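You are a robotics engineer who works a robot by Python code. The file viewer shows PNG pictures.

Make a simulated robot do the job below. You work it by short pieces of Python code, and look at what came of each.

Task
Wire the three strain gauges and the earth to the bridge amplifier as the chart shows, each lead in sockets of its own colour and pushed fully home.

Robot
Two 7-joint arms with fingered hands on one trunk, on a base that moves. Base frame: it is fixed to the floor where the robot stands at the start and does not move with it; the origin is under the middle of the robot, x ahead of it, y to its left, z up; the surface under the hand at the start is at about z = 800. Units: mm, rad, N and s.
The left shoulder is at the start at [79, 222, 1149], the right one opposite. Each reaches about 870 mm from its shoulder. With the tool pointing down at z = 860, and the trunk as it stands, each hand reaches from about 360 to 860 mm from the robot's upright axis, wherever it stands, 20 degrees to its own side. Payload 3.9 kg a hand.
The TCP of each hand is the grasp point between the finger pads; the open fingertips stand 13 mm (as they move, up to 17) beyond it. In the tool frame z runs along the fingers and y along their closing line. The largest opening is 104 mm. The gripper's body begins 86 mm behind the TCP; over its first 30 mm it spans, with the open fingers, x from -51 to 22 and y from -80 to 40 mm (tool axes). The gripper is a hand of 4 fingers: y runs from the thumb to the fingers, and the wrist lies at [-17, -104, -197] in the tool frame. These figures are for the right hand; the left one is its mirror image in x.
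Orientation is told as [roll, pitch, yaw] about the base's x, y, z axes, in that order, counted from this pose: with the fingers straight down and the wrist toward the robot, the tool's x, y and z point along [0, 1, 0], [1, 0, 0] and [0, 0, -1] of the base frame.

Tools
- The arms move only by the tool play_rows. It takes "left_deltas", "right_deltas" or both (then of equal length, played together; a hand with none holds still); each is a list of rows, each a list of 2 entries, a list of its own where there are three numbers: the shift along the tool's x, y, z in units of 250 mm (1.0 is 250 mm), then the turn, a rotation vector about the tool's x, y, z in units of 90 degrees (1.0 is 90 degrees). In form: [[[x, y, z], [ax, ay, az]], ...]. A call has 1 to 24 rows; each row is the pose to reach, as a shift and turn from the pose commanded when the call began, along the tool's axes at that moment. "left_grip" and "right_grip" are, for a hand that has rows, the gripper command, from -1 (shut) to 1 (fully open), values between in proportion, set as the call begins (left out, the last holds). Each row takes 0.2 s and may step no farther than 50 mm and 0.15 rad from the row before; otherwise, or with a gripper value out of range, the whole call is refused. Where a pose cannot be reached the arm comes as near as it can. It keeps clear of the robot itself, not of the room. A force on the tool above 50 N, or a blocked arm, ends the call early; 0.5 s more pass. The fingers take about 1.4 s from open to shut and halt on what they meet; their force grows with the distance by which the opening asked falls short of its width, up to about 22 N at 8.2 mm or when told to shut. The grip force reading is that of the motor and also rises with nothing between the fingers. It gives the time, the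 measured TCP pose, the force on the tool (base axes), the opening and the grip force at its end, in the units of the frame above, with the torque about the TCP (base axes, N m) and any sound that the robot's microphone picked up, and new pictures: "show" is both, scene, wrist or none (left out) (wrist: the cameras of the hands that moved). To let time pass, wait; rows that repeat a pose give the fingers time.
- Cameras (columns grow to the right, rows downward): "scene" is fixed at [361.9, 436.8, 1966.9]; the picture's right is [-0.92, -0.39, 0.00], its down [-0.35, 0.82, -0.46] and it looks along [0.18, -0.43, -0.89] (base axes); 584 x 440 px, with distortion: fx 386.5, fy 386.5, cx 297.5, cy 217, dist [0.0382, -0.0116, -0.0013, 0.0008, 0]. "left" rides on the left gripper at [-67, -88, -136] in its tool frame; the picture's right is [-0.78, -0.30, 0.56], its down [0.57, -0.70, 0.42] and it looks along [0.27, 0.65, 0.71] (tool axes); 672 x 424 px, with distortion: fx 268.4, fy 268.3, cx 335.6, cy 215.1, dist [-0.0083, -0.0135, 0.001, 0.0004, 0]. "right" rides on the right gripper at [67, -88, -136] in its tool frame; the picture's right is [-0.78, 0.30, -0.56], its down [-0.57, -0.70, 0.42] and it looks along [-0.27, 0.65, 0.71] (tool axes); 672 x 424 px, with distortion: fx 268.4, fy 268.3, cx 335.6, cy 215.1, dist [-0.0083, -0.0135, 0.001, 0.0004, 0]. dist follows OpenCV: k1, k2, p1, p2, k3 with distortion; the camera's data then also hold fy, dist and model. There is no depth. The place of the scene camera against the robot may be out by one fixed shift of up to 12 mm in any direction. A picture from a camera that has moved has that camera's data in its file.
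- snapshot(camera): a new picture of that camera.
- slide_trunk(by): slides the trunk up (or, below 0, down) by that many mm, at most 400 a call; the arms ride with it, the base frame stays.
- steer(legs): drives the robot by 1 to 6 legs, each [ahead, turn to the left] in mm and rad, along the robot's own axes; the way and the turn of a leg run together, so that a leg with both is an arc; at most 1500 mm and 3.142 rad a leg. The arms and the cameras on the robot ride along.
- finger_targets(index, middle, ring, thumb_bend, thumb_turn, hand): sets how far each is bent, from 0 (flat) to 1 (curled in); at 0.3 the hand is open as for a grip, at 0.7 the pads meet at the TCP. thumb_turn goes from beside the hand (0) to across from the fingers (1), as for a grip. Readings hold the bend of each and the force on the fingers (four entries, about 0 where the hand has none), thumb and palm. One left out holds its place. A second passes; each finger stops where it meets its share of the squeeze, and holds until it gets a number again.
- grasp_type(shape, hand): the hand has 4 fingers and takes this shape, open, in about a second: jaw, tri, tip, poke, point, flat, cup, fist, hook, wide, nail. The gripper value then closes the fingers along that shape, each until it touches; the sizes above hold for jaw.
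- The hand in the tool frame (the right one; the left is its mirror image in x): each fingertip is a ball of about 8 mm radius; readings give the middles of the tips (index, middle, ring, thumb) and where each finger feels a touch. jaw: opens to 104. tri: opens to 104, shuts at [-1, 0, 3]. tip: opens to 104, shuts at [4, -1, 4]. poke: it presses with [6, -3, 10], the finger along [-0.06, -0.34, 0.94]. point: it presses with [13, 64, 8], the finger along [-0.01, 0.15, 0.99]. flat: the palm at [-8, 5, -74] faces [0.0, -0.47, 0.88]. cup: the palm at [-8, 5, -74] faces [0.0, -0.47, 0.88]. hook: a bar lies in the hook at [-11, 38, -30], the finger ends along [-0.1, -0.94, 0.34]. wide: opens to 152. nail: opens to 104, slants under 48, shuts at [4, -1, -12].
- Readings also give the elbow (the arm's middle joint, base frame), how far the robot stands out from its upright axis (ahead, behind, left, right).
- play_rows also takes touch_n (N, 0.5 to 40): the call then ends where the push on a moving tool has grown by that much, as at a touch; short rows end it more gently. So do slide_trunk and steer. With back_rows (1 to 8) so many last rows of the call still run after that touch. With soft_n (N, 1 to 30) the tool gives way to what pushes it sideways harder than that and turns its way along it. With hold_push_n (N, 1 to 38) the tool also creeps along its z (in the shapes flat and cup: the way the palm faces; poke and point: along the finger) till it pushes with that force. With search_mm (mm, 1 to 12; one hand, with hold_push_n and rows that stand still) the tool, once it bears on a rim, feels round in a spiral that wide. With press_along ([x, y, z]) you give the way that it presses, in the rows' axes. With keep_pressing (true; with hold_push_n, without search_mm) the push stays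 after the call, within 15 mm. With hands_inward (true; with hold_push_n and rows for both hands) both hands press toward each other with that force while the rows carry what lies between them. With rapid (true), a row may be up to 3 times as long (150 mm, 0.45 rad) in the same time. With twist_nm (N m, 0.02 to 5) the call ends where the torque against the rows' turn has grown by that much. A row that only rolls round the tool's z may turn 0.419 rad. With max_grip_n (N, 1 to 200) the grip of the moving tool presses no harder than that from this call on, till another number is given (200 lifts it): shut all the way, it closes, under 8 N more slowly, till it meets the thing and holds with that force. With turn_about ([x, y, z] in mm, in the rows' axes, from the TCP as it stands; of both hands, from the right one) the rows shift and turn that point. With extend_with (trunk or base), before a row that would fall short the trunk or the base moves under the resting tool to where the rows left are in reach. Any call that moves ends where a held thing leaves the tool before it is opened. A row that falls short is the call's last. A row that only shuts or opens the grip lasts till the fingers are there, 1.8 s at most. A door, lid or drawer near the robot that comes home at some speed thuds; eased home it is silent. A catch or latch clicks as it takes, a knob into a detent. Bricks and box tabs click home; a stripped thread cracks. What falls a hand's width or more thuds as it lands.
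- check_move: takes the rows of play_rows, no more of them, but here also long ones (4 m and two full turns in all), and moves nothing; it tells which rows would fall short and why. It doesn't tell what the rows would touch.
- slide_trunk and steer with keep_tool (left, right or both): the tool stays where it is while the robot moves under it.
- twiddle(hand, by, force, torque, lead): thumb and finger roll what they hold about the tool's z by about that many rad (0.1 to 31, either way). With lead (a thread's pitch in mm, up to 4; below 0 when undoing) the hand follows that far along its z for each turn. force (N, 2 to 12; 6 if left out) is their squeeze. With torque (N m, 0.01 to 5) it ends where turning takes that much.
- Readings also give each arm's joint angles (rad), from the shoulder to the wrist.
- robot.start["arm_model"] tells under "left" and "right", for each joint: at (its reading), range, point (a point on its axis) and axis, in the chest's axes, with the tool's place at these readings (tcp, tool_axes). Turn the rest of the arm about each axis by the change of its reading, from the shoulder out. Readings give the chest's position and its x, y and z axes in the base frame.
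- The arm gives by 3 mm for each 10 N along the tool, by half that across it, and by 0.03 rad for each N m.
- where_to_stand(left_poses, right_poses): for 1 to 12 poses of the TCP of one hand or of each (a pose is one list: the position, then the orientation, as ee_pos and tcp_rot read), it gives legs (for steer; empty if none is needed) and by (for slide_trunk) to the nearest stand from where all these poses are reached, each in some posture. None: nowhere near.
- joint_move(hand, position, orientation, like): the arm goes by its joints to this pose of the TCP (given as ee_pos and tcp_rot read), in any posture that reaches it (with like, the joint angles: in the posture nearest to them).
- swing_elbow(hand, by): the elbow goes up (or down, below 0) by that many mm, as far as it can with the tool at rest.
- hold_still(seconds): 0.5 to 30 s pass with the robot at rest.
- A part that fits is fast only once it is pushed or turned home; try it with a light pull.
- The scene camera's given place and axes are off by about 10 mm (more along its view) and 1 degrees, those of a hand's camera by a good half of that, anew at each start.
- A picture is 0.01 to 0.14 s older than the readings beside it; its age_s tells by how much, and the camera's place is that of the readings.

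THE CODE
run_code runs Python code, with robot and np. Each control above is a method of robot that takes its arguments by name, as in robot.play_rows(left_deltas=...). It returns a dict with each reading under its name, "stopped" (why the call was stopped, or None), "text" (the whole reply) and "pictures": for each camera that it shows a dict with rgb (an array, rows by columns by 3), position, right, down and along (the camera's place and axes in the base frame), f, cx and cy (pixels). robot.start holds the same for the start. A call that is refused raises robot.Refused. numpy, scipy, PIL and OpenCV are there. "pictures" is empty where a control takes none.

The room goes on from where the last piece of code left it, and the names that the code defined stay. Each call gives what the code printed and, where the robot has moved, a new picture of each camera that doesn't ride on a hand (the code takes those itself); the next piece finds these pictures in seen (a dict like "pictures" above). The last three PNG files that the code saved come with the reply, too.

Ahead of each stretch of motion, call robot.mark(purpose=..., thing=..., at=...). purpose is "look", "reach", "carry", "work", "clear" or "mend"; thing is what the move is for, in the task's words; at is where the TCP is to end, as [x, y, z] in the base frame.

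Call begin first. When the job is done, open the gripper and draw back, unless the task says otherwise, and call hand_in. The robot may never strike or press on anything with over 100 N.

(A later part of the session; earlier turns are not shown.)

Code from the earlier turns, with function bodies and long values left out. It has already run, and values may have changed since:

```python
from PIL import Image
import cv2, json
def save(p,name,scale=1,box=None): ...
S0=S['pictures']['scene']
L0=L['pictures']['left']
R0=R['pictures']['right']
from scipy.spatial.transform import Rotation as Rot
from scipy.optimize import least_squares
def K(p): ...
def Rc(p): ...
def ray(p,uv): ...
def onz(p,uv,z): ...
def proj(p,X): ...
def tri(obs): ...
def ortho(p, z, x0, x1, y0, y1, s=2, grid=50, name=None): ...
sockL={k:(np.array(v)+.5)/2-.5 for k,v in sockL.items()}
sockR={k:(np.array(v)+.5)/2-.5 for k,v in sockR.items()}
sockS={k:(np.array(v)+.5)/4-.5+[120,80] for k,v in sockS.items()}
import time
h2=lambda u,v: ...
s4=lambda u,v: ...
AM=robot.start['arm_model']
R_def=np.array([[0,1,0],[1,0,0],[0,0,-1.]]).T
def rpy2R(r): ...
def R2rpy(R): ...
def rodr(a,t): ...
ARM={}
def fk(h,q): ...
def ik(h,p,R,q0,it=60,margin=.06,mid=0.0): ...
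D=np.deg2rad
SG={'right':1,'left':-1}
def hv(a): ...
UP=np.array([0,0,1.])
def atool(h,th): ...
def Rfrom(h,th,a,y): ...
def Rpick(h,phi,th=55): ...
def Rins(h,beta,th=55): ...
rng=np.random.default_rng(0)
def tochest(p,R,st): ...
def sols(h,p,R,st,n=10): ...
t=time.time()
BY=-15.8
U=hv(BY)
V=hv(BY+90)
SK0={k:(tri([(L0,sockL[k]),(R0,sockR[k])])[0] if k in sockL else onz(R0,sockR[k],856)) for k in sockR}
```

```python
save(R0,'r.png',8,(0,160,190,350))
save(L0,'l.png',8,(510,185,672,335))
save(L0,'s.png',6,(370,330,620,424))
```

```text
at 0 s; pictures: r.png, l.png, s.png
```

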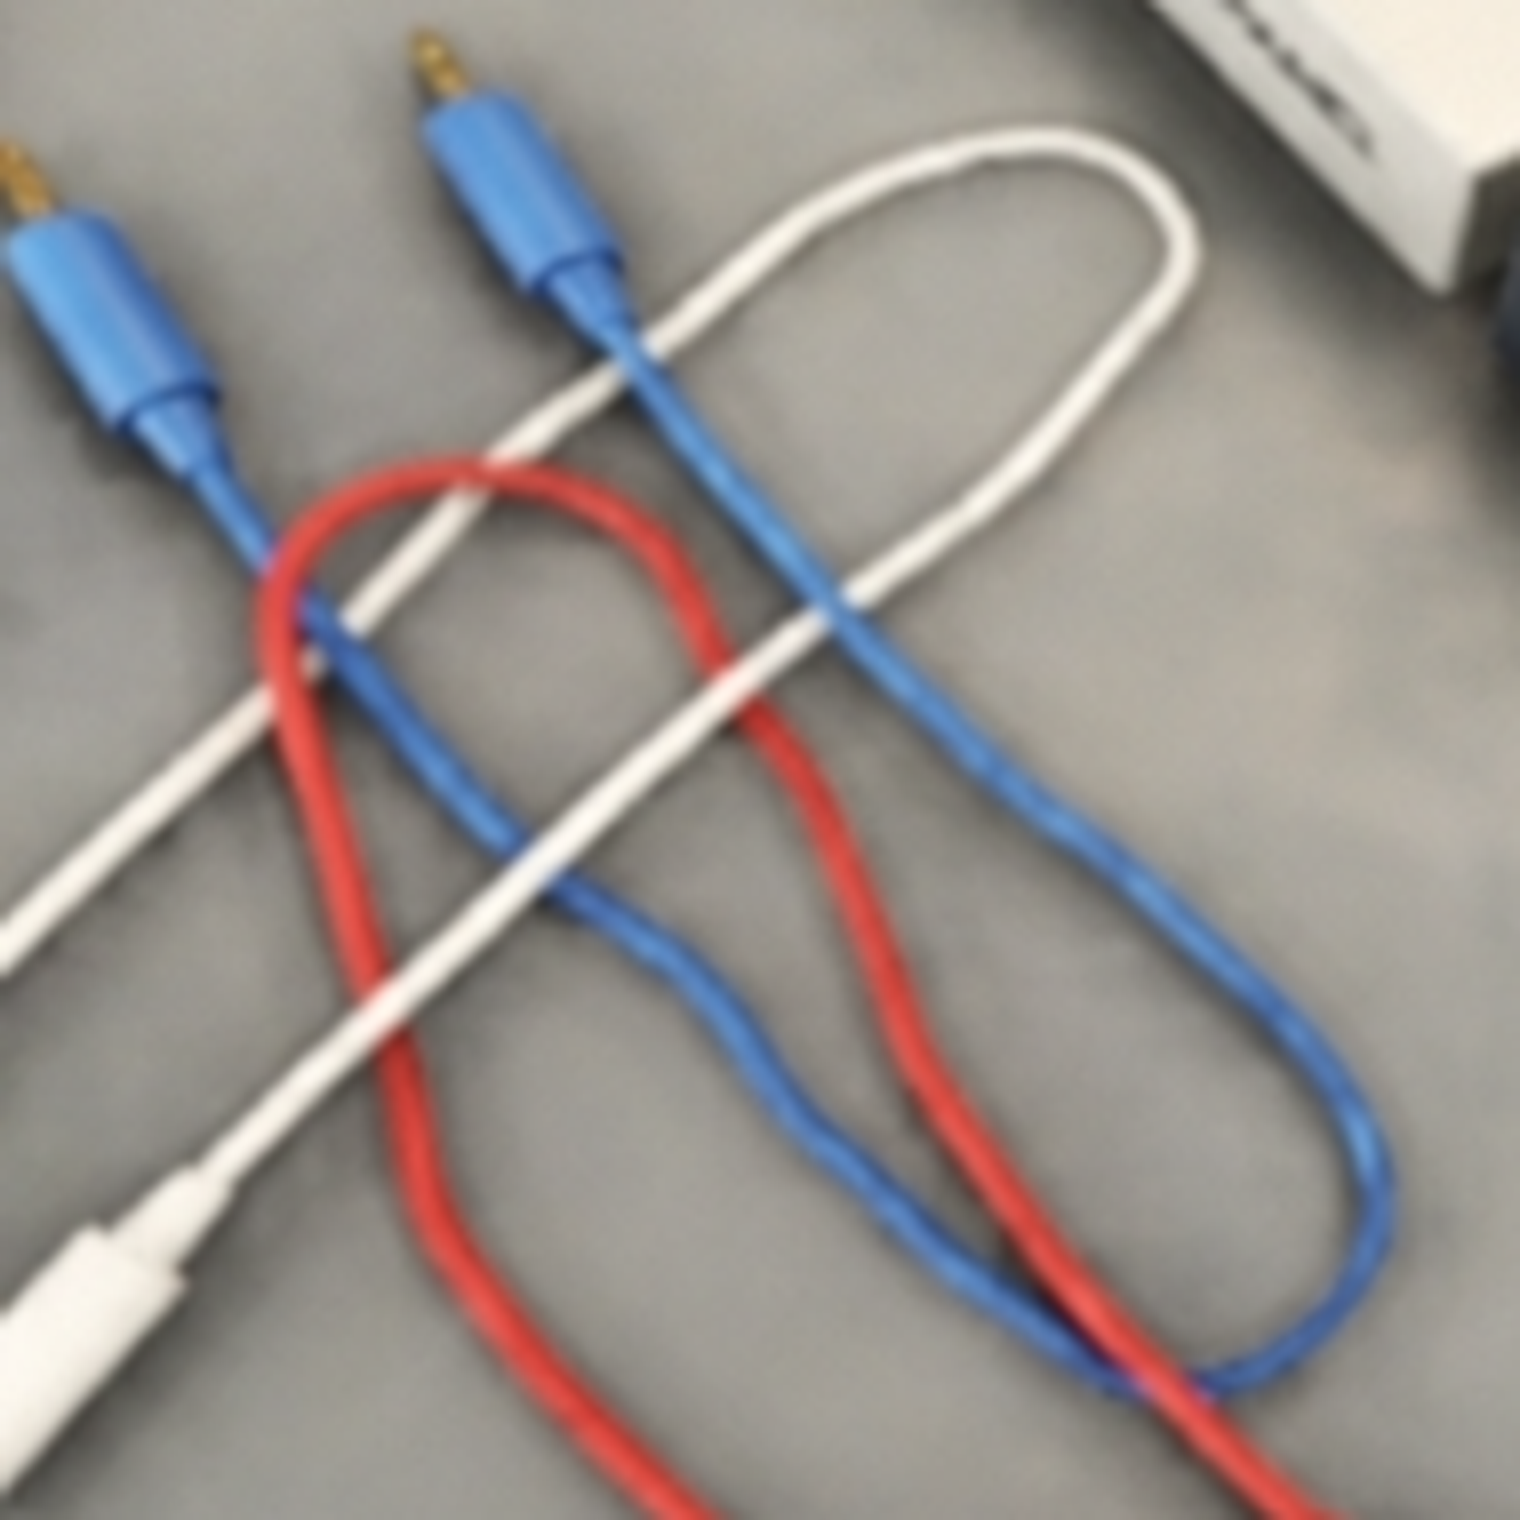

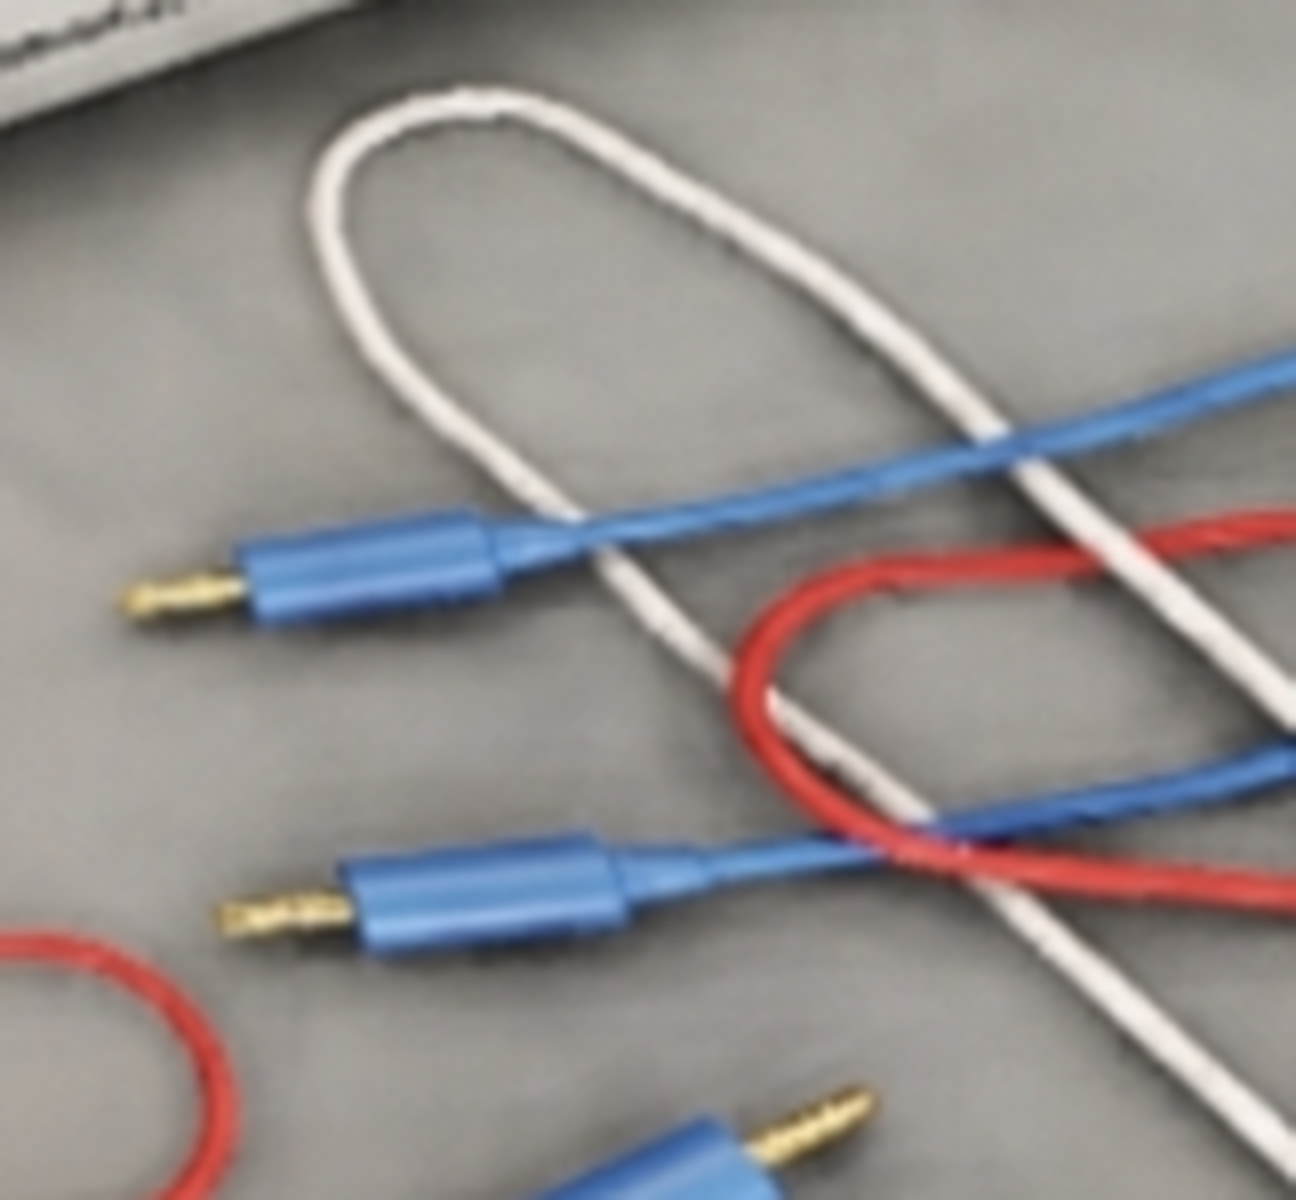

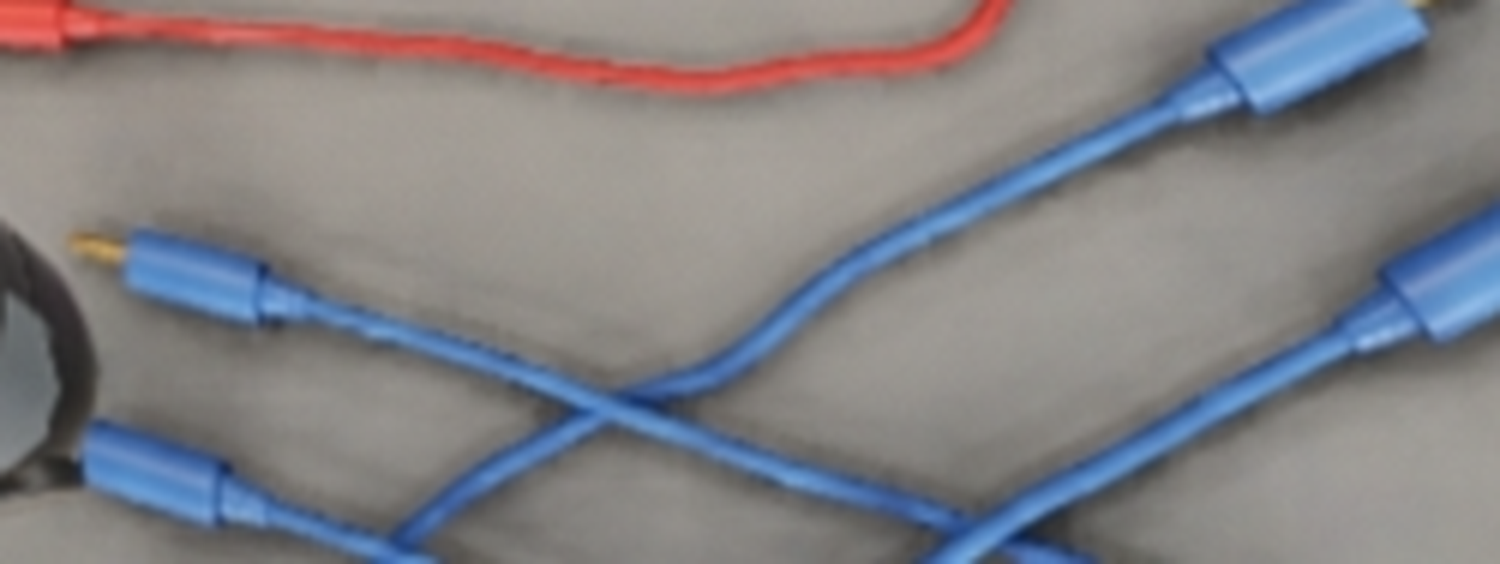

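```python
from scipy.spatial.transform import Slerp
from scipy.ndimage import gaussian_filter1d
ST=dict(robot.start)
def upd(r):
    for k,v in r.items():
        if k!='pictures': ST[k]=v
    return r
def pose(h): return np.array(ST[h+'_ee_pos'],float),rpy2R(ST[h+'_tcp_rot'])
def gv(w): return float(np.clip(2*w/104-1,-1,1))
def dense(way,smooth=0.9):
    # way: list of (p,R); returns a dense, corner-rounded path
    P=[way[0][0]];Q=[Rot.from_matrix(way[0][1]).as_quat()]
    for (p0,R0_),(p1,R1_) in zip(way[:-1],way[1:]):
        rv=Rot.from_matrix(R1_@R0_.T).as_rotvec()
        n=max(2,int(20*max(np.linalg.norm(np.array(p1)-p0)/46,np.linalg.norm(rv)/.14)))
        for s in np.arange(1,n+1)/n:
            P.append(p0+(np.array(p1)-p0)*s);q=(Rot.from_rotvec(rv*s)*Rot.from_matrix(R0_)).as_quat()
            Q.append(q if q@Q[-1]>0 else -q)
    X=np.c_[np.array(P),np.array(Q)]
    if len(way)>2 and smooth:
        m=min(len(X)-1,int(60*smooth));Xp=np.r_[2*X[0]-X[m:0:-1],X,2*X[-1]-X[-2:-m-2:-1]]
        X=gaussian_filter1d(Xp,14*smooth,axis=0,radius=m)[m:-m]
    return X[:,:3],Rot.from_quat(X[:,3:])
def sample(way,vmax=46,wmax=.14,n=None,smooth=.9,ease=True):
    P,Rs=dense(way,smooth)
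    ds=np.maximum(np.linalg.norm(np.diff(P,axis=0),axis=1)/vmax,(Rs[1:]*Rs[:-1].inv()).magnitude()/wmax)+1e-9
    s=np.r_[0,np.cumsum(ds)];T=s[-1]
    def wts(n):
        w=np.ones(n)
        if ease and n>=3: w[0]=.55;w[-1]=.4
        if ease and n>=6: w[-2]=.75
        return w
    if n is None:
        n=1
        while wts(n).sum()<T: n+=1
    w=wts(n);t=np.clip(np.cumsum(w)/w.sum()*T,0,T)
    return list(zip(np.c_[[np.interp(t,s,P[:,i]) for i in range(3)]].T,Slerp(s,Rs)(t).as_matrix()))
def torows(p0,R0_,ps): return [[(R0_.T@(p-p0)/250).tolist(),(Rot.from_matrix(R0_.T@R).as_rotvec()/(np.pi/2)).tolist()] for p,R in ps]
PIN={'right':np.array([4,0,4.]),'left':np.array([-4,0,4.])}
HS=np.array([[4,17,4,8],[6,28,-15,9],[9,40,-38,10],[12,25,-70,13],[4,-17,4,8],[4,-32,-20,10],[4,-42,-52,15],[0,-45,-85,25],[-11,32,-22,10],[-11,5,-19,9],[-35,32,-24,10],[-33,5,-21,9],[-35,25,-65,13],[-35,0,-80,16],[-33,-30,-110,18],[-17,-60,-138,40],[-17,-85,-170,45],[-17,-104,-197,55],[70,-96,-145,24]],float)
HN='itip idip ipip imcp ttip tip_ tmcp tbase m1 m2 r1 r2 r3 palm1 palm2 flange w1 wrist cam'.split()
ZT=804.;ZB=853.
def hs(h,p,R): return (HS[:,:3]*[SG[h],1,1])@R.T+p
def boxd(X,lo,hi):
    d=np.maximum(np.array(lo)-X,X-np.array(hi));return np.linalg.norm(np.maximum(d,0),axis=1)+np.minimum(d.max(1),0)
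OBS={'table':([279,-1100,0],[1400,610,ZT]),'boxes':([563,15,0],[730,398,ZB]),'beam':([610,380,0],[720,600,880]),'bench':([480,640,0],[1500,1500,900])}
FILLED=[]
def clear(h,p,R):
    X=hs(h,p,R);B=np.c_[X@U,X@V,X[:,2]];o={}
    for k,(lo,hi) in OBS.items(): o[k]=boxd(B,lo,hi)-HS[:,3]
    o['chart']=np.maximum(((755+(B[:,2]-877)*.18)-B[:,0])*.98,np.maximum(np.maximum(-25-B[:,1],B[:,1]-425),B[:,2]-1180))-HS[:,3]
    o['triax']=np.maximum(625+(X[:,2]-805)*.25-X[:,0],np.maximum(X[:,1]+230,np.maximum(-720-X[:,1],X[:,2]-1130)))-HS[:,3]
    for k in FILLED:
        s=SK[k];dz=np.maximum(X[:,2]-(s[2]+34),0);o['plug'+k]=np.hypot(np.linalg.norm(X[:,:2]-s[:2],axis=1),dz)-6.5-HS[:,3]
    return o
def report(h,ps,lim=25):
    best={}
    for i,(p,R) in enumerate(ps):
        for k,d in clear(h,p,R).items():
            j=d.argmin()
            if k not in best or d[j]<best[k][0]: best[k]=(round(float(d[j]),1),HN[j],i)
    print(h,len(ps),'rows',{k:v for k,v in best.items() if v[0]<lim})
def check(h,way,**k):
    p0,R0_=pose(h);ps=sample([(p0,R0_)]+way,**k);report(h,ps)
    idx=np.unique(np.linspace(0,len(ps)-1,min(24,len(ps))).round().astype(int))
    r=robot.check_move(**{h+'_deltas':torows(p0,R0_,[ps[i] for i in idx])});print(r['text'][:900]);return ps
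def brief(h):
    print(h,'t',ST['time_s'],'stop:',ST['stopped'],'p',ST[h+'_ee_pos'],'F',ST[h+'_contact_force'],'T',ST[h+'_wrist_torque'],'gap',ST[h+'_finger_gap'],'grip',ST[h+'_grip_force'],'ff',ST[h+'_finger forces'],'q',ST[h+'_joint angles'])
def go(left=None,right=None,lg=None,rg=None,vmax=46,wmax=.14,smooth=.9,**kw):
    W={h:w for h,w in (('left',left),('right',right)) if w}
    n=max(len(sample([pose(h)]+w,vmax,wmax,smooth=smooth)) for h,w in W.items())
    PS={h:sample([pose(h)]+w,vmax,wmax,n,smooth=smooth) for h,w in W.items()}
    nc=int(np.ceil(n/24));cuts=np.linspace(0,n,nc+1).round().astype(int);base={h:pose(h) for h in W}
    for a,b in zip(cuts[:-1],cuts[1:]):
        args={h+'_deltas':torows(*base[h],PS[h][a:b]) for h in W}
        if a==0:
            if lg is not None: args['left_grip']=lg
            if rg is not None: args['right_grip']=rg
        r=upd(robot.play_rows(**args,**kw));base={h:PS[h][b-1] for h in W}
        if r['stopped'] or any(np.linalg.norm(pose(h)[0]-base[h][0])>12 for h in W): break
    for h in W:
        brief(h);p,R=pose(h);print('   err',p-W[h][-1][0],np.rad2deg(Rot.from_matrix(R@W[h][-1][1].T).as_rotvec()))
    if r['stopped'] or 'sound' in r['text'] or 'short' in r['text']: print(r['text'][:300],'...',r['text'][-300:])
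    return r
def at(h,X,R): return (np.array(X,float)-R@PIN[h],R)
SK={k:np.r_[v[:2],ZB] for k,v in SK0.items()}
w=[at('left',[592,388,ZT+70],Rpick('left',63))]
check('left',w);
report('left',[at('left',[592,388,ZT+8],Rpick('left',63))],40)
```

```text
left 9 rows {}
every row is in reach
left fingertips at the last pose, as now bent (base frame): [[641.0, 356.0, 868.0], [649.0, 368.0, 886.0], [654.0, 377.0, 908.0], [538.0, 414.0, 879.0]]
left 1 rows {'table': (0.0, 'itip', 0)}
at 0 s; pictures: scene
```

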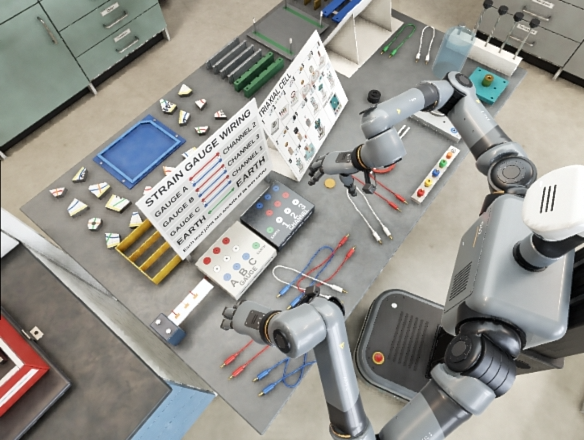

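```python
PICS=[]
def snap(h):
    p=robot.snapshot(camera=h)['pictures'][h];p=dict(p);p['cam']=h;p['t']=ST['time_s']
    if h!='scene': p['tcp']=pose(h);p['tips']=np.array(ST[h+'_fingertips'])
    p['pos0']=np.array(p['position']);p['R0']=Rc(p);PICS.append(p);p['id']=len(PICS)-1
    return cal(p)
CAL={'left':np.zeros(6),'right':np.zeros(6),'scene':np.zeros(6)}
def cal(p,c=None):
    c=CAL[p['cam']] if c is None else c
    R=p['R0']@Rot.from_rotvec(c[3:]/1000).as_matrix();q=dict(p)
    q['position']=p['pos0']+p['R0']@c[:3];q['right'],q['down'],q['along']=R.T
    return q
for h,p in (('scene',S0),('left',L0),('right',R0)):
    p=dict(p);p['cam']=h;p['t']=0;p['pos0']=np.array(p['position']);p['R0']=Rc(p);p['id']=len(PICS)
    if h!='scene': p['tcp']=pose(h);p['tips']=np.array(ST[h+'_fingertips'])
    PICS.append(p)
robot.mark(purpose='reach',thing='red lead, first plug',at=[592,388,812])
r=upd(robot.grasp_type(shape='tip',hand='left'));print(r['left_fingertips'],r['left_bend'])
r=go(left=w,lg=gv(26))
print(r['text'])
L1=snap('left');save(L1,'l.png',2)
ortho(L1,ZT+6,480,680,280,480,5,20,'o.png');
S1=snap('scene');save(S1,'s.png',5,(160,230,360,420))
```

```text
[[-12.0, 57.4, 3.1], [10.9, -2.8, -41.2], [29.9, -8.3, -48.1], [0.2, -60.5, 0.9]] [0.32, 0.9, 0.92, 0.3, 0.98]
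left t 3.1 stop: None p [590.4, 386.8, 879.8] F [-0.3, -0.2, -0.3] T [-0.02, -0.04, -0.01] gap 25.5 grip 0.2 ff [0.0, 0.0, 0.1, 0.0, 0.0, 0.0] q [0.155, 1.133, -0.567, 2.012, -0.096, -1.037, 0.281]
   err [-1.15 -0.32  0.23] [ 0.13 -0.   -0.1 ]
time_s: 3.1
left_ee_pos: [590.4, 386.8, 879.8]
left_tcp_rot: [0.962, 0.001, -0.473]
left_contact_force: [-0.3, -0.2, -0.3]
left_wrist_torque: [-0.02, -0.04, -0.01]
left_finger_gap: 25.5
left_grip_force: 0.2
left_shape: tip
left_bend: [0.6, 0.93, 0.95, 0.6, 1.0]
left_finger forces: [0.0, 0.0, 0.1, 0.0, 0.0, 0.0]
left_fingertips: [[-8.9, 19.6, 3.8], [11.5, -3.4, -46.3], [30.2, -7.3, -53.5], [0.7, -21.4, 3.4]]
left_joint angles: [0.155, 1.133, -0.567, 2.012, -0.096, -1.037, 0.281]
left_elbow: [130.0, 473.9, 1015.2]
right_ee_pos: [494.1, -106.6, 1055.5]
right_tcp_rot: [-0.002, 0.0, 0.0]
right_contact_force: [-0.8, -0.5, 0.5]
right_wrist_torque: [-0.03, 0.0, -0.02]
right_finger_gap: 103.6
right_grip_force: 0.1
right_shape: jaw
right_bend: [0.3, 0.3, 0.3, 0.3, 0.98]
right_finger forces: [0.0, 0.0, 0.0, 0.0, 0.0, 0.0]
right_fingertips: [[11.1, 59.3, 2.7], [-11.2, 60.1, 3.8], [-35.4, 59.2, -0.1], [-0.2, -59.9, 0.9]]
right_joint angles: [1.161, 1.168, -0.682, 2.086, -1.983, 1.623, -2.087]
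right_elbow: [278.6, -435.8, 1166.1]
left joints allow a turn about the tool's z of: [4.189, -3.316]
trunk travel left (down, up): [-600.0, 340.0]
robot x, y, heading: [1.1, -2.3, -0.001]
stands out: [626.0, 235.0, 555.0, 509.0]
chest position: [0.6, 0.1, 1146.2]
chest axes: [[1.0, 0.0, -0.0001], [0.0, 1.0, -0.0001], [0.0001, 0.0001, 1.0]]
at 3 s; pictures: scene, l.png, o.png, s.png
```

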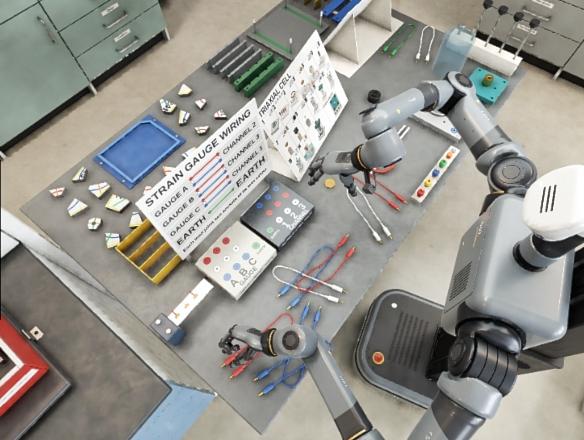

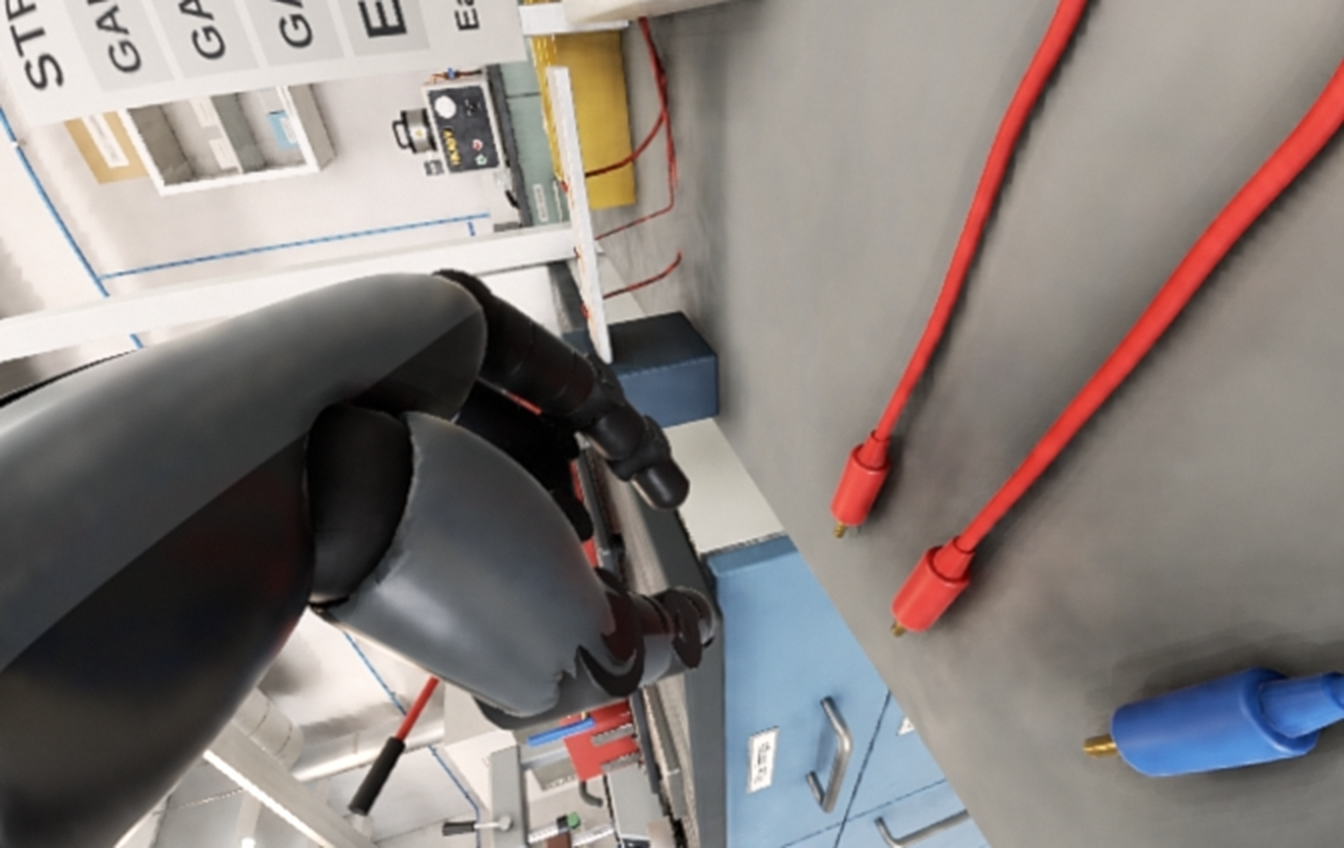

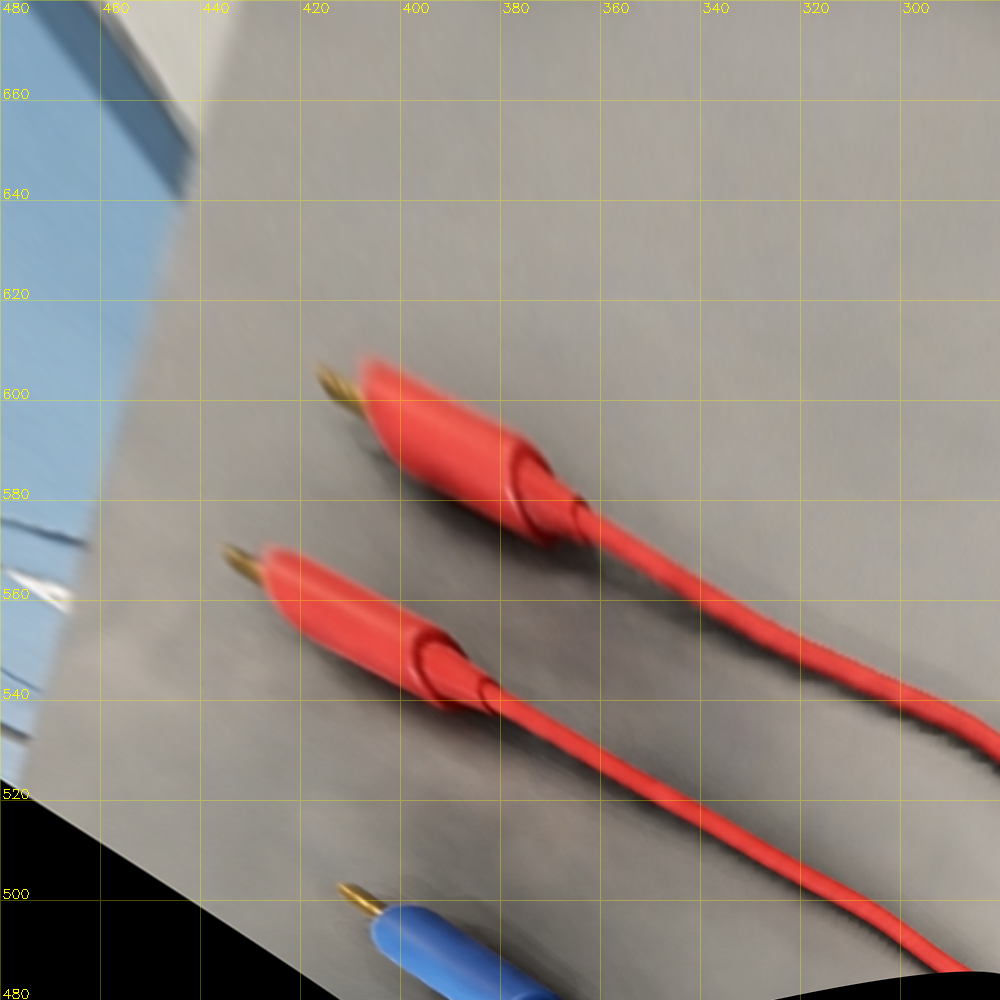

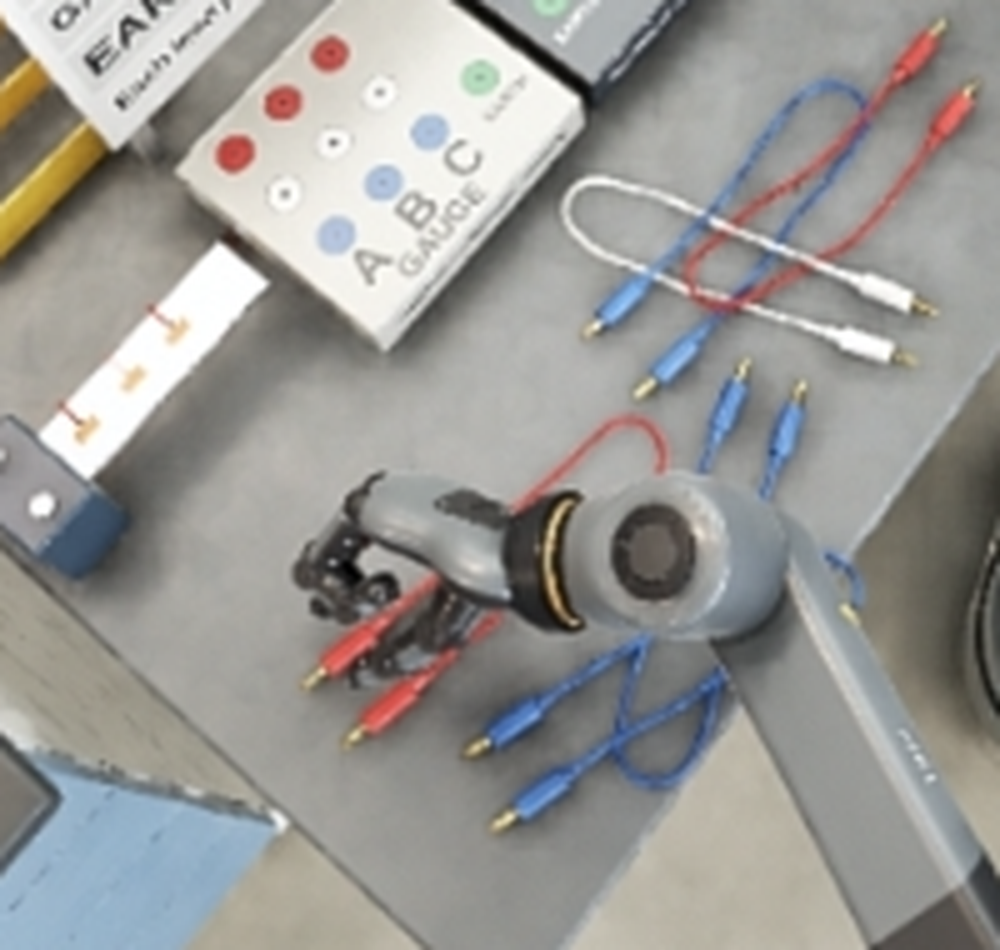

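```python
r=upd(robot.finger_targets(thumb_turn=0.9,hand='left'));print(r['left_fingertips'],r['left_bend'],r['left_finger_gap'],r['left_shape'])
L2=snap('left');save(L2,'l.png',5,(220,150,500,380))
```

```text
[[-8.9, 19.6, 3.8], [11.5, -3.4, -46.3], [30.2, -7.3, -53.5], [-12.5, -22.5, 3.2]] [0.6, 0.93, 0.95, 0.6, 0.91] 28.2 fingers
at 4 s; pictures: scene, l.png
```

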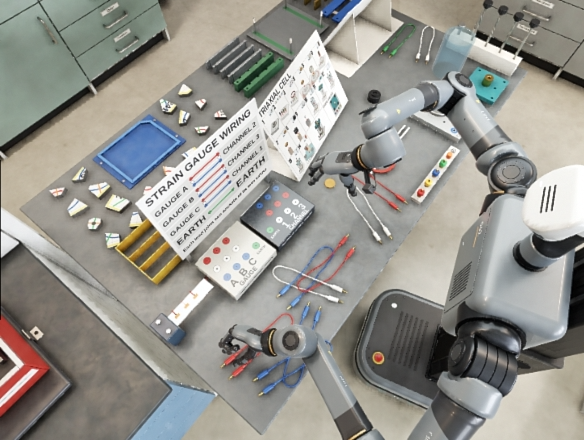

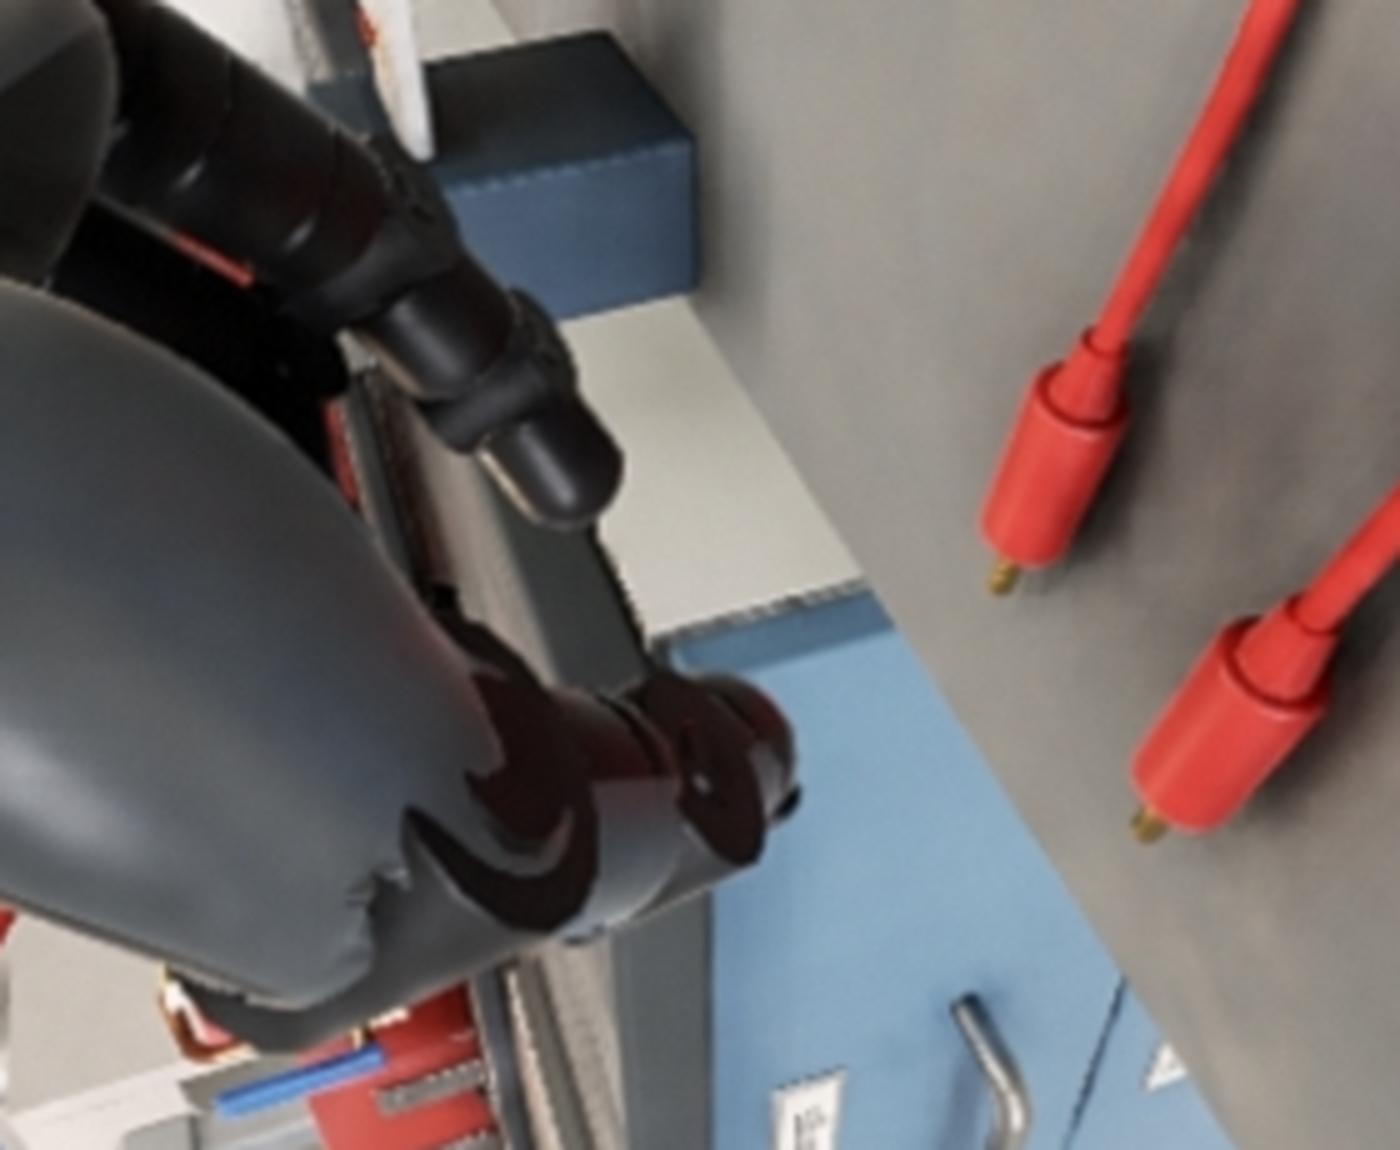

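```python
from scipy.ndimage import map_coordinates, gaussian_filter
def samp(im,uv): return map_coordinates(im,[uv[...,1],uv[...,0]],order=3 if im.size<1e4 else 1,mode='nearest')
def chan(p,col):
    a=np.asarray(p['rgb'],float);r,g,b=a[...,0],a[...,1],a[...,2]
    return {'r':r-(g+b)/2,'b':b-r,'g':g-(r+b)/2,'w':(r+g+b)/3,'gold':(r+g)/2-b}[col]
def edges(im,uv,nrm,rad,step=.25):
    t=np.arange(-rad,rad+1e-6,step);pts=uv[:,None,:]+t[None,:,None]*nrm[:,None,:]
    v=gaussian_filter1d(samp(im,pts),.5/step,axis=1,mode='nearest');g=-np.gradient(v,step,axis=1)
    gw=g*np.exp(-.5*(t/(rad*1.0))**2);j=np.clip(gw.argmax(1),1,len(t)-2);i=np.arange(len(uv))
    win=np.clip(g-g[i,j][:,None]*.5,0,None)*(np.abs(t[None]-t[j][:,None])<1.6)
    off=(win*t).sum(1)/(win.sum(1)+1e-9)
    ins=(uv[:,0]>2)&(uv[:,0]<im.shape[1]-3)&(uv[:,1]>2)&(uv[:,1]<im.shape[0]-3)
    return uv+off[:,None]*nrm,np.clip(g[i,j],0,None)*ins
def fit_sock(p,X,col,rad=11.5):
    im=chan(p,col);X=np.array(X,float);a=np.linspace(0,2*np.pi,48,endpoint=False);c=np.c_[np.cos(a),np.sin(a),0*a]
    for it,rr in enumerate((4,2.5,2)):
        uv=proj(p,X+rad*c);tg=np.roll(uv,-1,0)-np.roll(uv,1,0);n=np.c_[tg[:,1],-tg[:,0]];n/=np.linalg.norm(n,axis=1)[:,None]
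        n*=np.sign(((uv-proj(p,X))*n).sum(1))[:,None]
        e,g=edges(im,uv,n,rr*(.6 if p['cam']=='scene' else 1));w=np.clip(g/(np.percentile(g,70)+1e-6),0,1)
        f=lambda x:((proj(p,X+[x[0],x[1],0]+(rad+x[2])*c)-e)*n).sum(1)*w
        s=least_squares(lambda x:np.r_[f(x),x[2]*.5],[0,0,0],loss='cauchy',f_scale=.25);X=X+[s.x[0],s.x[1],0]
    res=np.abs(f([0,0,s.x[2]]))
    return proj(p,X),np.mean((res<.35)&(w>.4)),rad+s.x[2]
DIM=dict(L=30.,r=6.5,pin=16.,pr=2.)
def frame(a):
    e1=np.cross(a,[.13,.21,.97] if abs(a[2])<.8 else [1,0,0]);e1/=np.linalg.norm(e1);return e1,np.cross(a,e1)
def contour(p,F,a,dm=DIM):
    # F: middle of the body's front face, a: toward the pin. Points on the outline in 3D, and their kind
    C=np.array(p['position']);v=C-F;ax=v@a;e1=v-ax*a;d=np.linalg.norm(e1);e1/=d;e2=np.cross(a,e1)
    P=[];N=[];T=[];Sx=[]
    def add(pt,tg,kind,s): P.append(pt);N.append(tg);T.append(kind);Sx.append(s)
    for sg in (1,-1):
        c=dm['r']/d;n=e1*c+sg*e2*np.sqrt(1-c*c)
        for s in np.linspace(-dm['L']+1.5,-1.5,14): add(F+s*a+dm['r']*n,a,0,s)
        for s in np.linspace(2,dm['pin']-3,8): add(F+s*a+dm['pr']*sg*e2,a,1,s)
    for s,side in ((0,1 if ax<0 else -1),(-dm['L'],1 if ax>-dm['L'] else -1)):
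        for t in D(np.array([-70,-58,-46,-34,34,46,58,70] if s==0 else [-72,-62,-52,52,62,72])):
            add(F+s*a+dm['r']*(-side*e1*np.cos(t)+e2*np.sin(t)),side*e1*np.sin(t)+e2*np.cos(t),2,s)
    w=v/np.linalg.norm(v);o=a-(a@w)*w;o/=np.linalg.norm(o)
    for t in D(np.array([-40,-20,0,20,40])): add(F+(dm['pin']-dm['pr'])*a+dm['pr']*(o*np.cos(t)+e2*np.sin(t)),-o*np.sin(t)+e2*np.cos(t),3,dm['pin'])
    return np.array(P),np.array(N),np.array(T),np.array(Sx)
def plug_edges(p,F,a,col,rad,keep=None):
    P,N,T,Sx=contour(p,F,a);uv=proj(p,P);tg=proj(p,P+.3*N)-uv;n=np.c_[tg[:,1],-tg[:,0]];n/=np.linalg.norm(n,axis=1)[:,None]
    cs=np.where(T==2,-DIM['L']/2,np.where(T==3,DIM['pin']-4,Sx));n*=np.sign(((uv-proj(p,F+cs[:,None]*a))*n).sum(1))[:,None]
    e,g=edges(chan(p,col),uv,n,rad);e2,g2=edges(chan(p,'gold'),uv,n,min(rad,3));pin=(T==1)|(T==3)
    w=np.where(pin,.7*np.clip((g2-3)/10,0,1),np.clip((g-3)/(.6*np.percentile(g[~pin],80)+1e-6),0,1));e[pin]=e2[pin]
    hull=cv2.convexHull(uv[~pin].astype(np.float32))
    v=np.array(p['position'])-F
    for i in np.where(pin)[0]:
        if cv2.pointPolygonTest(hull,(float(uv[i,0]),float(uv[i,1])),True)>-1.2: w[i]=0
    if keep: w*=keep(uv,Sx,T)
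    return e,n,w
def fit_plug(views,F,a,col,mode='table',rads=(6,4,2.5,2),keeps=None,sig=None):
    F0=np.array(F,float);a0=np.array(a,float);e1,e2=frame(a0)
    if mode=='table': mk=lambda x:(F0+[x[0],x[1],0],rodr(UP,x[2]/30)@a0);x=np.zeros(3);sg=np.array([30,30,15.])
    else:
        def mk(x): aa=a0+(e1*x[3]+e2*x[4])/30;aa/=np.linalg.norm(aa);return F0+x[:3],aa
        x=np.zeros(5);sg=np.array(sig or [10,10,10,6,6.])
    for rad in rads:
        E=[plug_edges(p,*mk(x),col,rad,keeps[i] if keeps else None) for i,p in enumerate(views)]
        f=lambda x:np.concatenate([((proj(p,contour(p,*mk(x))[0])-e)*n).sum(1)*w for p,(e,n,w) in zip(views,E)]+[x/sg*.7])
        x=least_squares(f,x,loss='cauchy',f_scale=rad/6).x
    r=f(x)[:-len(x)];w=np.concatenate([e[2] for e in E])
    return mk(x)+(round(float(np.mean(np.abs(r[w>.3])<.5)),2),E)
def overlay(p,F,a,E=None,half=35,sc=8):
    c=proj(p,F-8*a);x0,y0=int(c[0]-half),int(c[1]-half)
    im=np.array(Image.fromarray(np.asarray(p['rgb']).astype(np.uint8)).crop((x0,y0,x0+2*half,y0+2*half)).resize((2*half*sc,)*2,Image.BICUBIC))
    T=lambda q:tuple(((np.array(q)-[x0,y0]+.5)*sc-.5).round().astype(int).tolist())
    for q in proj(p,contour(p,F,a)[0]): cv2.circle(im,T(q),2,(255,255,0),-1)
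    if E is not None:
        for q,w in zip(E[0],E[2]):
            if w>.3: cv2.circle(im,T(q),1,(0,255,255),-1)
    for s in (0,-DIM['L'],DIM['pin']): cv2.drawMarker(im,T(proj(p,F+s*a)),(0,255,0),0,9,1)
    return im
def tile(ims,name,nc=3):
    h=max(i.shape[0] for i in ims);w=max(i.shape[1] for i in ims);nc=min(nc,len(ims));nr=-(-len(ims)//nc);o=np.zeros((h*nr,w*nc,3),np.uint8)
    for k,i in enumerate(ims): o[k//nc*h:k//nc*h+i.shape[0],k%nc*w:k%nc*w+i.shape[1]]=i
    Image.fromarray(o).save(name)
SOBS=[]
for pid,dd in ((1,sockL),(2,sockR),(0,sockS)):
    p=cal(PICS[pid])
    for k,uv in dd.items():
        u,q,rr=fit_sock(p,onz(p,uv,ZB),k[1]);print(pid,k,(u-uv).round(2),round(q,2),round(rr,2),end=' | ')
        if q>.7: SOBS.append((pid,k,u))
    print()
ims=[];PF={}
for nm,pid,F,ph,col in [('R1a',1,(601,409),63,'r'),('R1b',1,(565,427),63,'r'),('B1a',1,(497,406),52,'b'),('R1a',3,(598,403),63,'r'),('R1b',3,(564,423),63,'r'),('B1a',3,(494,401),52,'b')]:
    p=cal(PICS[pid]);F,a,q,E=fit_plug([p],np.r_[F,ZT+6.5],hv(ph),col);print(nm,pid,F,np.rad2deg(np.arctan2(a[1],a[0])),q)
    PF[nm,pid]=(F,a,col);ims.append(overlay(p,F,a,E[0],*( (22,12) if pid==1 else (44,6) if nm[0]=='R' else (66,4))))
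tile(ims,'o.png')
```

```text
1 Ar [0.06 0.2 ] 1.0 10.91 | 1 Br [0.07 0.43] 1.0 10.9 | 1 Cr [0.03 0.2 ] 1.0 10.88 | 1 Aw [-0.4   0.06] 1.0 10.02 | 1 Bw [0.21 0.37] 1.0 10.04 | 1 Cw [-0.43  0.09] 1.0 10.1 | 1 Ab [-0.25 -0.13] 1.0 10.91 | 1 Bb [-0.12  0.29] 1.0 10.97 | 1 Cb [-0.03  0.09] 1.0 11.0 | 1 Gg [-0.45  0.41] 1.0 11.01 | 1 Eg [-0.03  0.05] 1.0 11.24 | 1 1w [-0.27  0.24] 1.0 11.36 | 1 1r [-0.24  0.01] 1.0 11.3 | 1 2r [-0.19 -0.03] 1.0 11.26 | 1 1b [-0.08 -0.15] 1.0 11.05 | 1 2b [-0.15 -0.2 ] 1.0 11.07 | 1 3b [-0.15  0.39] 0.71 11.25 | 
2 Ar [-0.01  0.15] 1.0 10.66 | 2 Br [0.09 0.32] 1.0 10.66 | 2 Cr [-0.13 -0.03] 1.0 10.65 | 2 Aw [-0.37  0.13] 1.0 9.8 | 2 Bw [0.15 0.08] 1.0 9.77 | 2 Cw [0.1  0.02] 1.0 9.84 | 2 Ab [ 0.1  -0.03] 1.0 10.71 | 2 Bb [0.39 0.31] 1.0 10.73 | 2 Cb [-0.15  0.14] 1.0 10.73 | 2 Gg [ 0.2  -0.15] 1.0 10.77 | 2 Eg [ 0.3  -0.15] 1.0 11.0 | 2 1w [ 0.07 -0.08] 1.0 10.82 | 2 2w [ 0.02 -0.03] 1.0 10.9 | 2 3w [ 0.09 -0.26] 1.0 10.87 | 2 1r [ 0.02 -0.  ] 1.0 11.19 | 2 2r [ 0.06 -0.09] 1.0 11.19 | 2 3r [ 0.26 -0.14] 1.0 11.16 | 2 1b [-0.25 -0.07] 1.0 11.1 | 2 2b [0.07 0.09] 1.0 11.18 | 2 3b [ 0.11 -0.02] 1.0 11.14 | 
0 Ar [-0.06  0.1 ] 1.0 11.06 | 0 Br [0.05 0.05] 1.0 11.01 | 0 Cr [-0.09  0.32] 1.0 11.06 | 0 Aw [0.17 0.13] 1.0 9.5 | 0 Bw [ 0.08 -0.01] 1.0 9.46 | 0 Cw [-0.17  0.2 ] 1.0 9.71 | 0 Ab [-0.12 -0.01] 1.0 11.2 | 0 Bb [-0.08  0.02] 1.0 11.1 | 0 Cb [-0.33  0.07] 1.0 11.08 | 0 Gg [ 0.14 -0.01] 1.0 11.1 | 0 Eg [-0.06  0.13] 1.0 11.26 | 0 1w [-0.09  0.04] 1.0 11.03 | 0 2w [-0.08  0.02] 1.0 11.2 | 0 3w [0.21 0.16] 1.0 11.17 | 0 1r [-0.03 -0.12] 1.0 11.2 | 0 2r [-0.04  0.01] 1.0 11.23 | 0 3r [0.05 0.07] 1.0 11.22 | 0 1b [0.02 0.04] 1.0 11.21 | 0 2b [-0.07  0.09] 1.0 11.29 | 0 3b [0.03 0.12] 1.0 11.23 | 
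R1a 1 [603.53 411.68 810.5 ] 61.99919650727394 0.95
R1b 1 [568.16 429.63 810.5 ] 62.060585856073104 1.0
B1a 1 [501.1  407.98 810.5 ] 55.79355200838174 0.98
R1a 3 [595.29 399.69 810.5 ] 61.22203788175366 0.88
R1b 3 [563.05 423.79 810.5 ] 61.82708400618531 0.71
B1a 3 [496.31 401.48 810.5 ] 55.1309525226983 0.59
at 4 s; pictures: o.png
```

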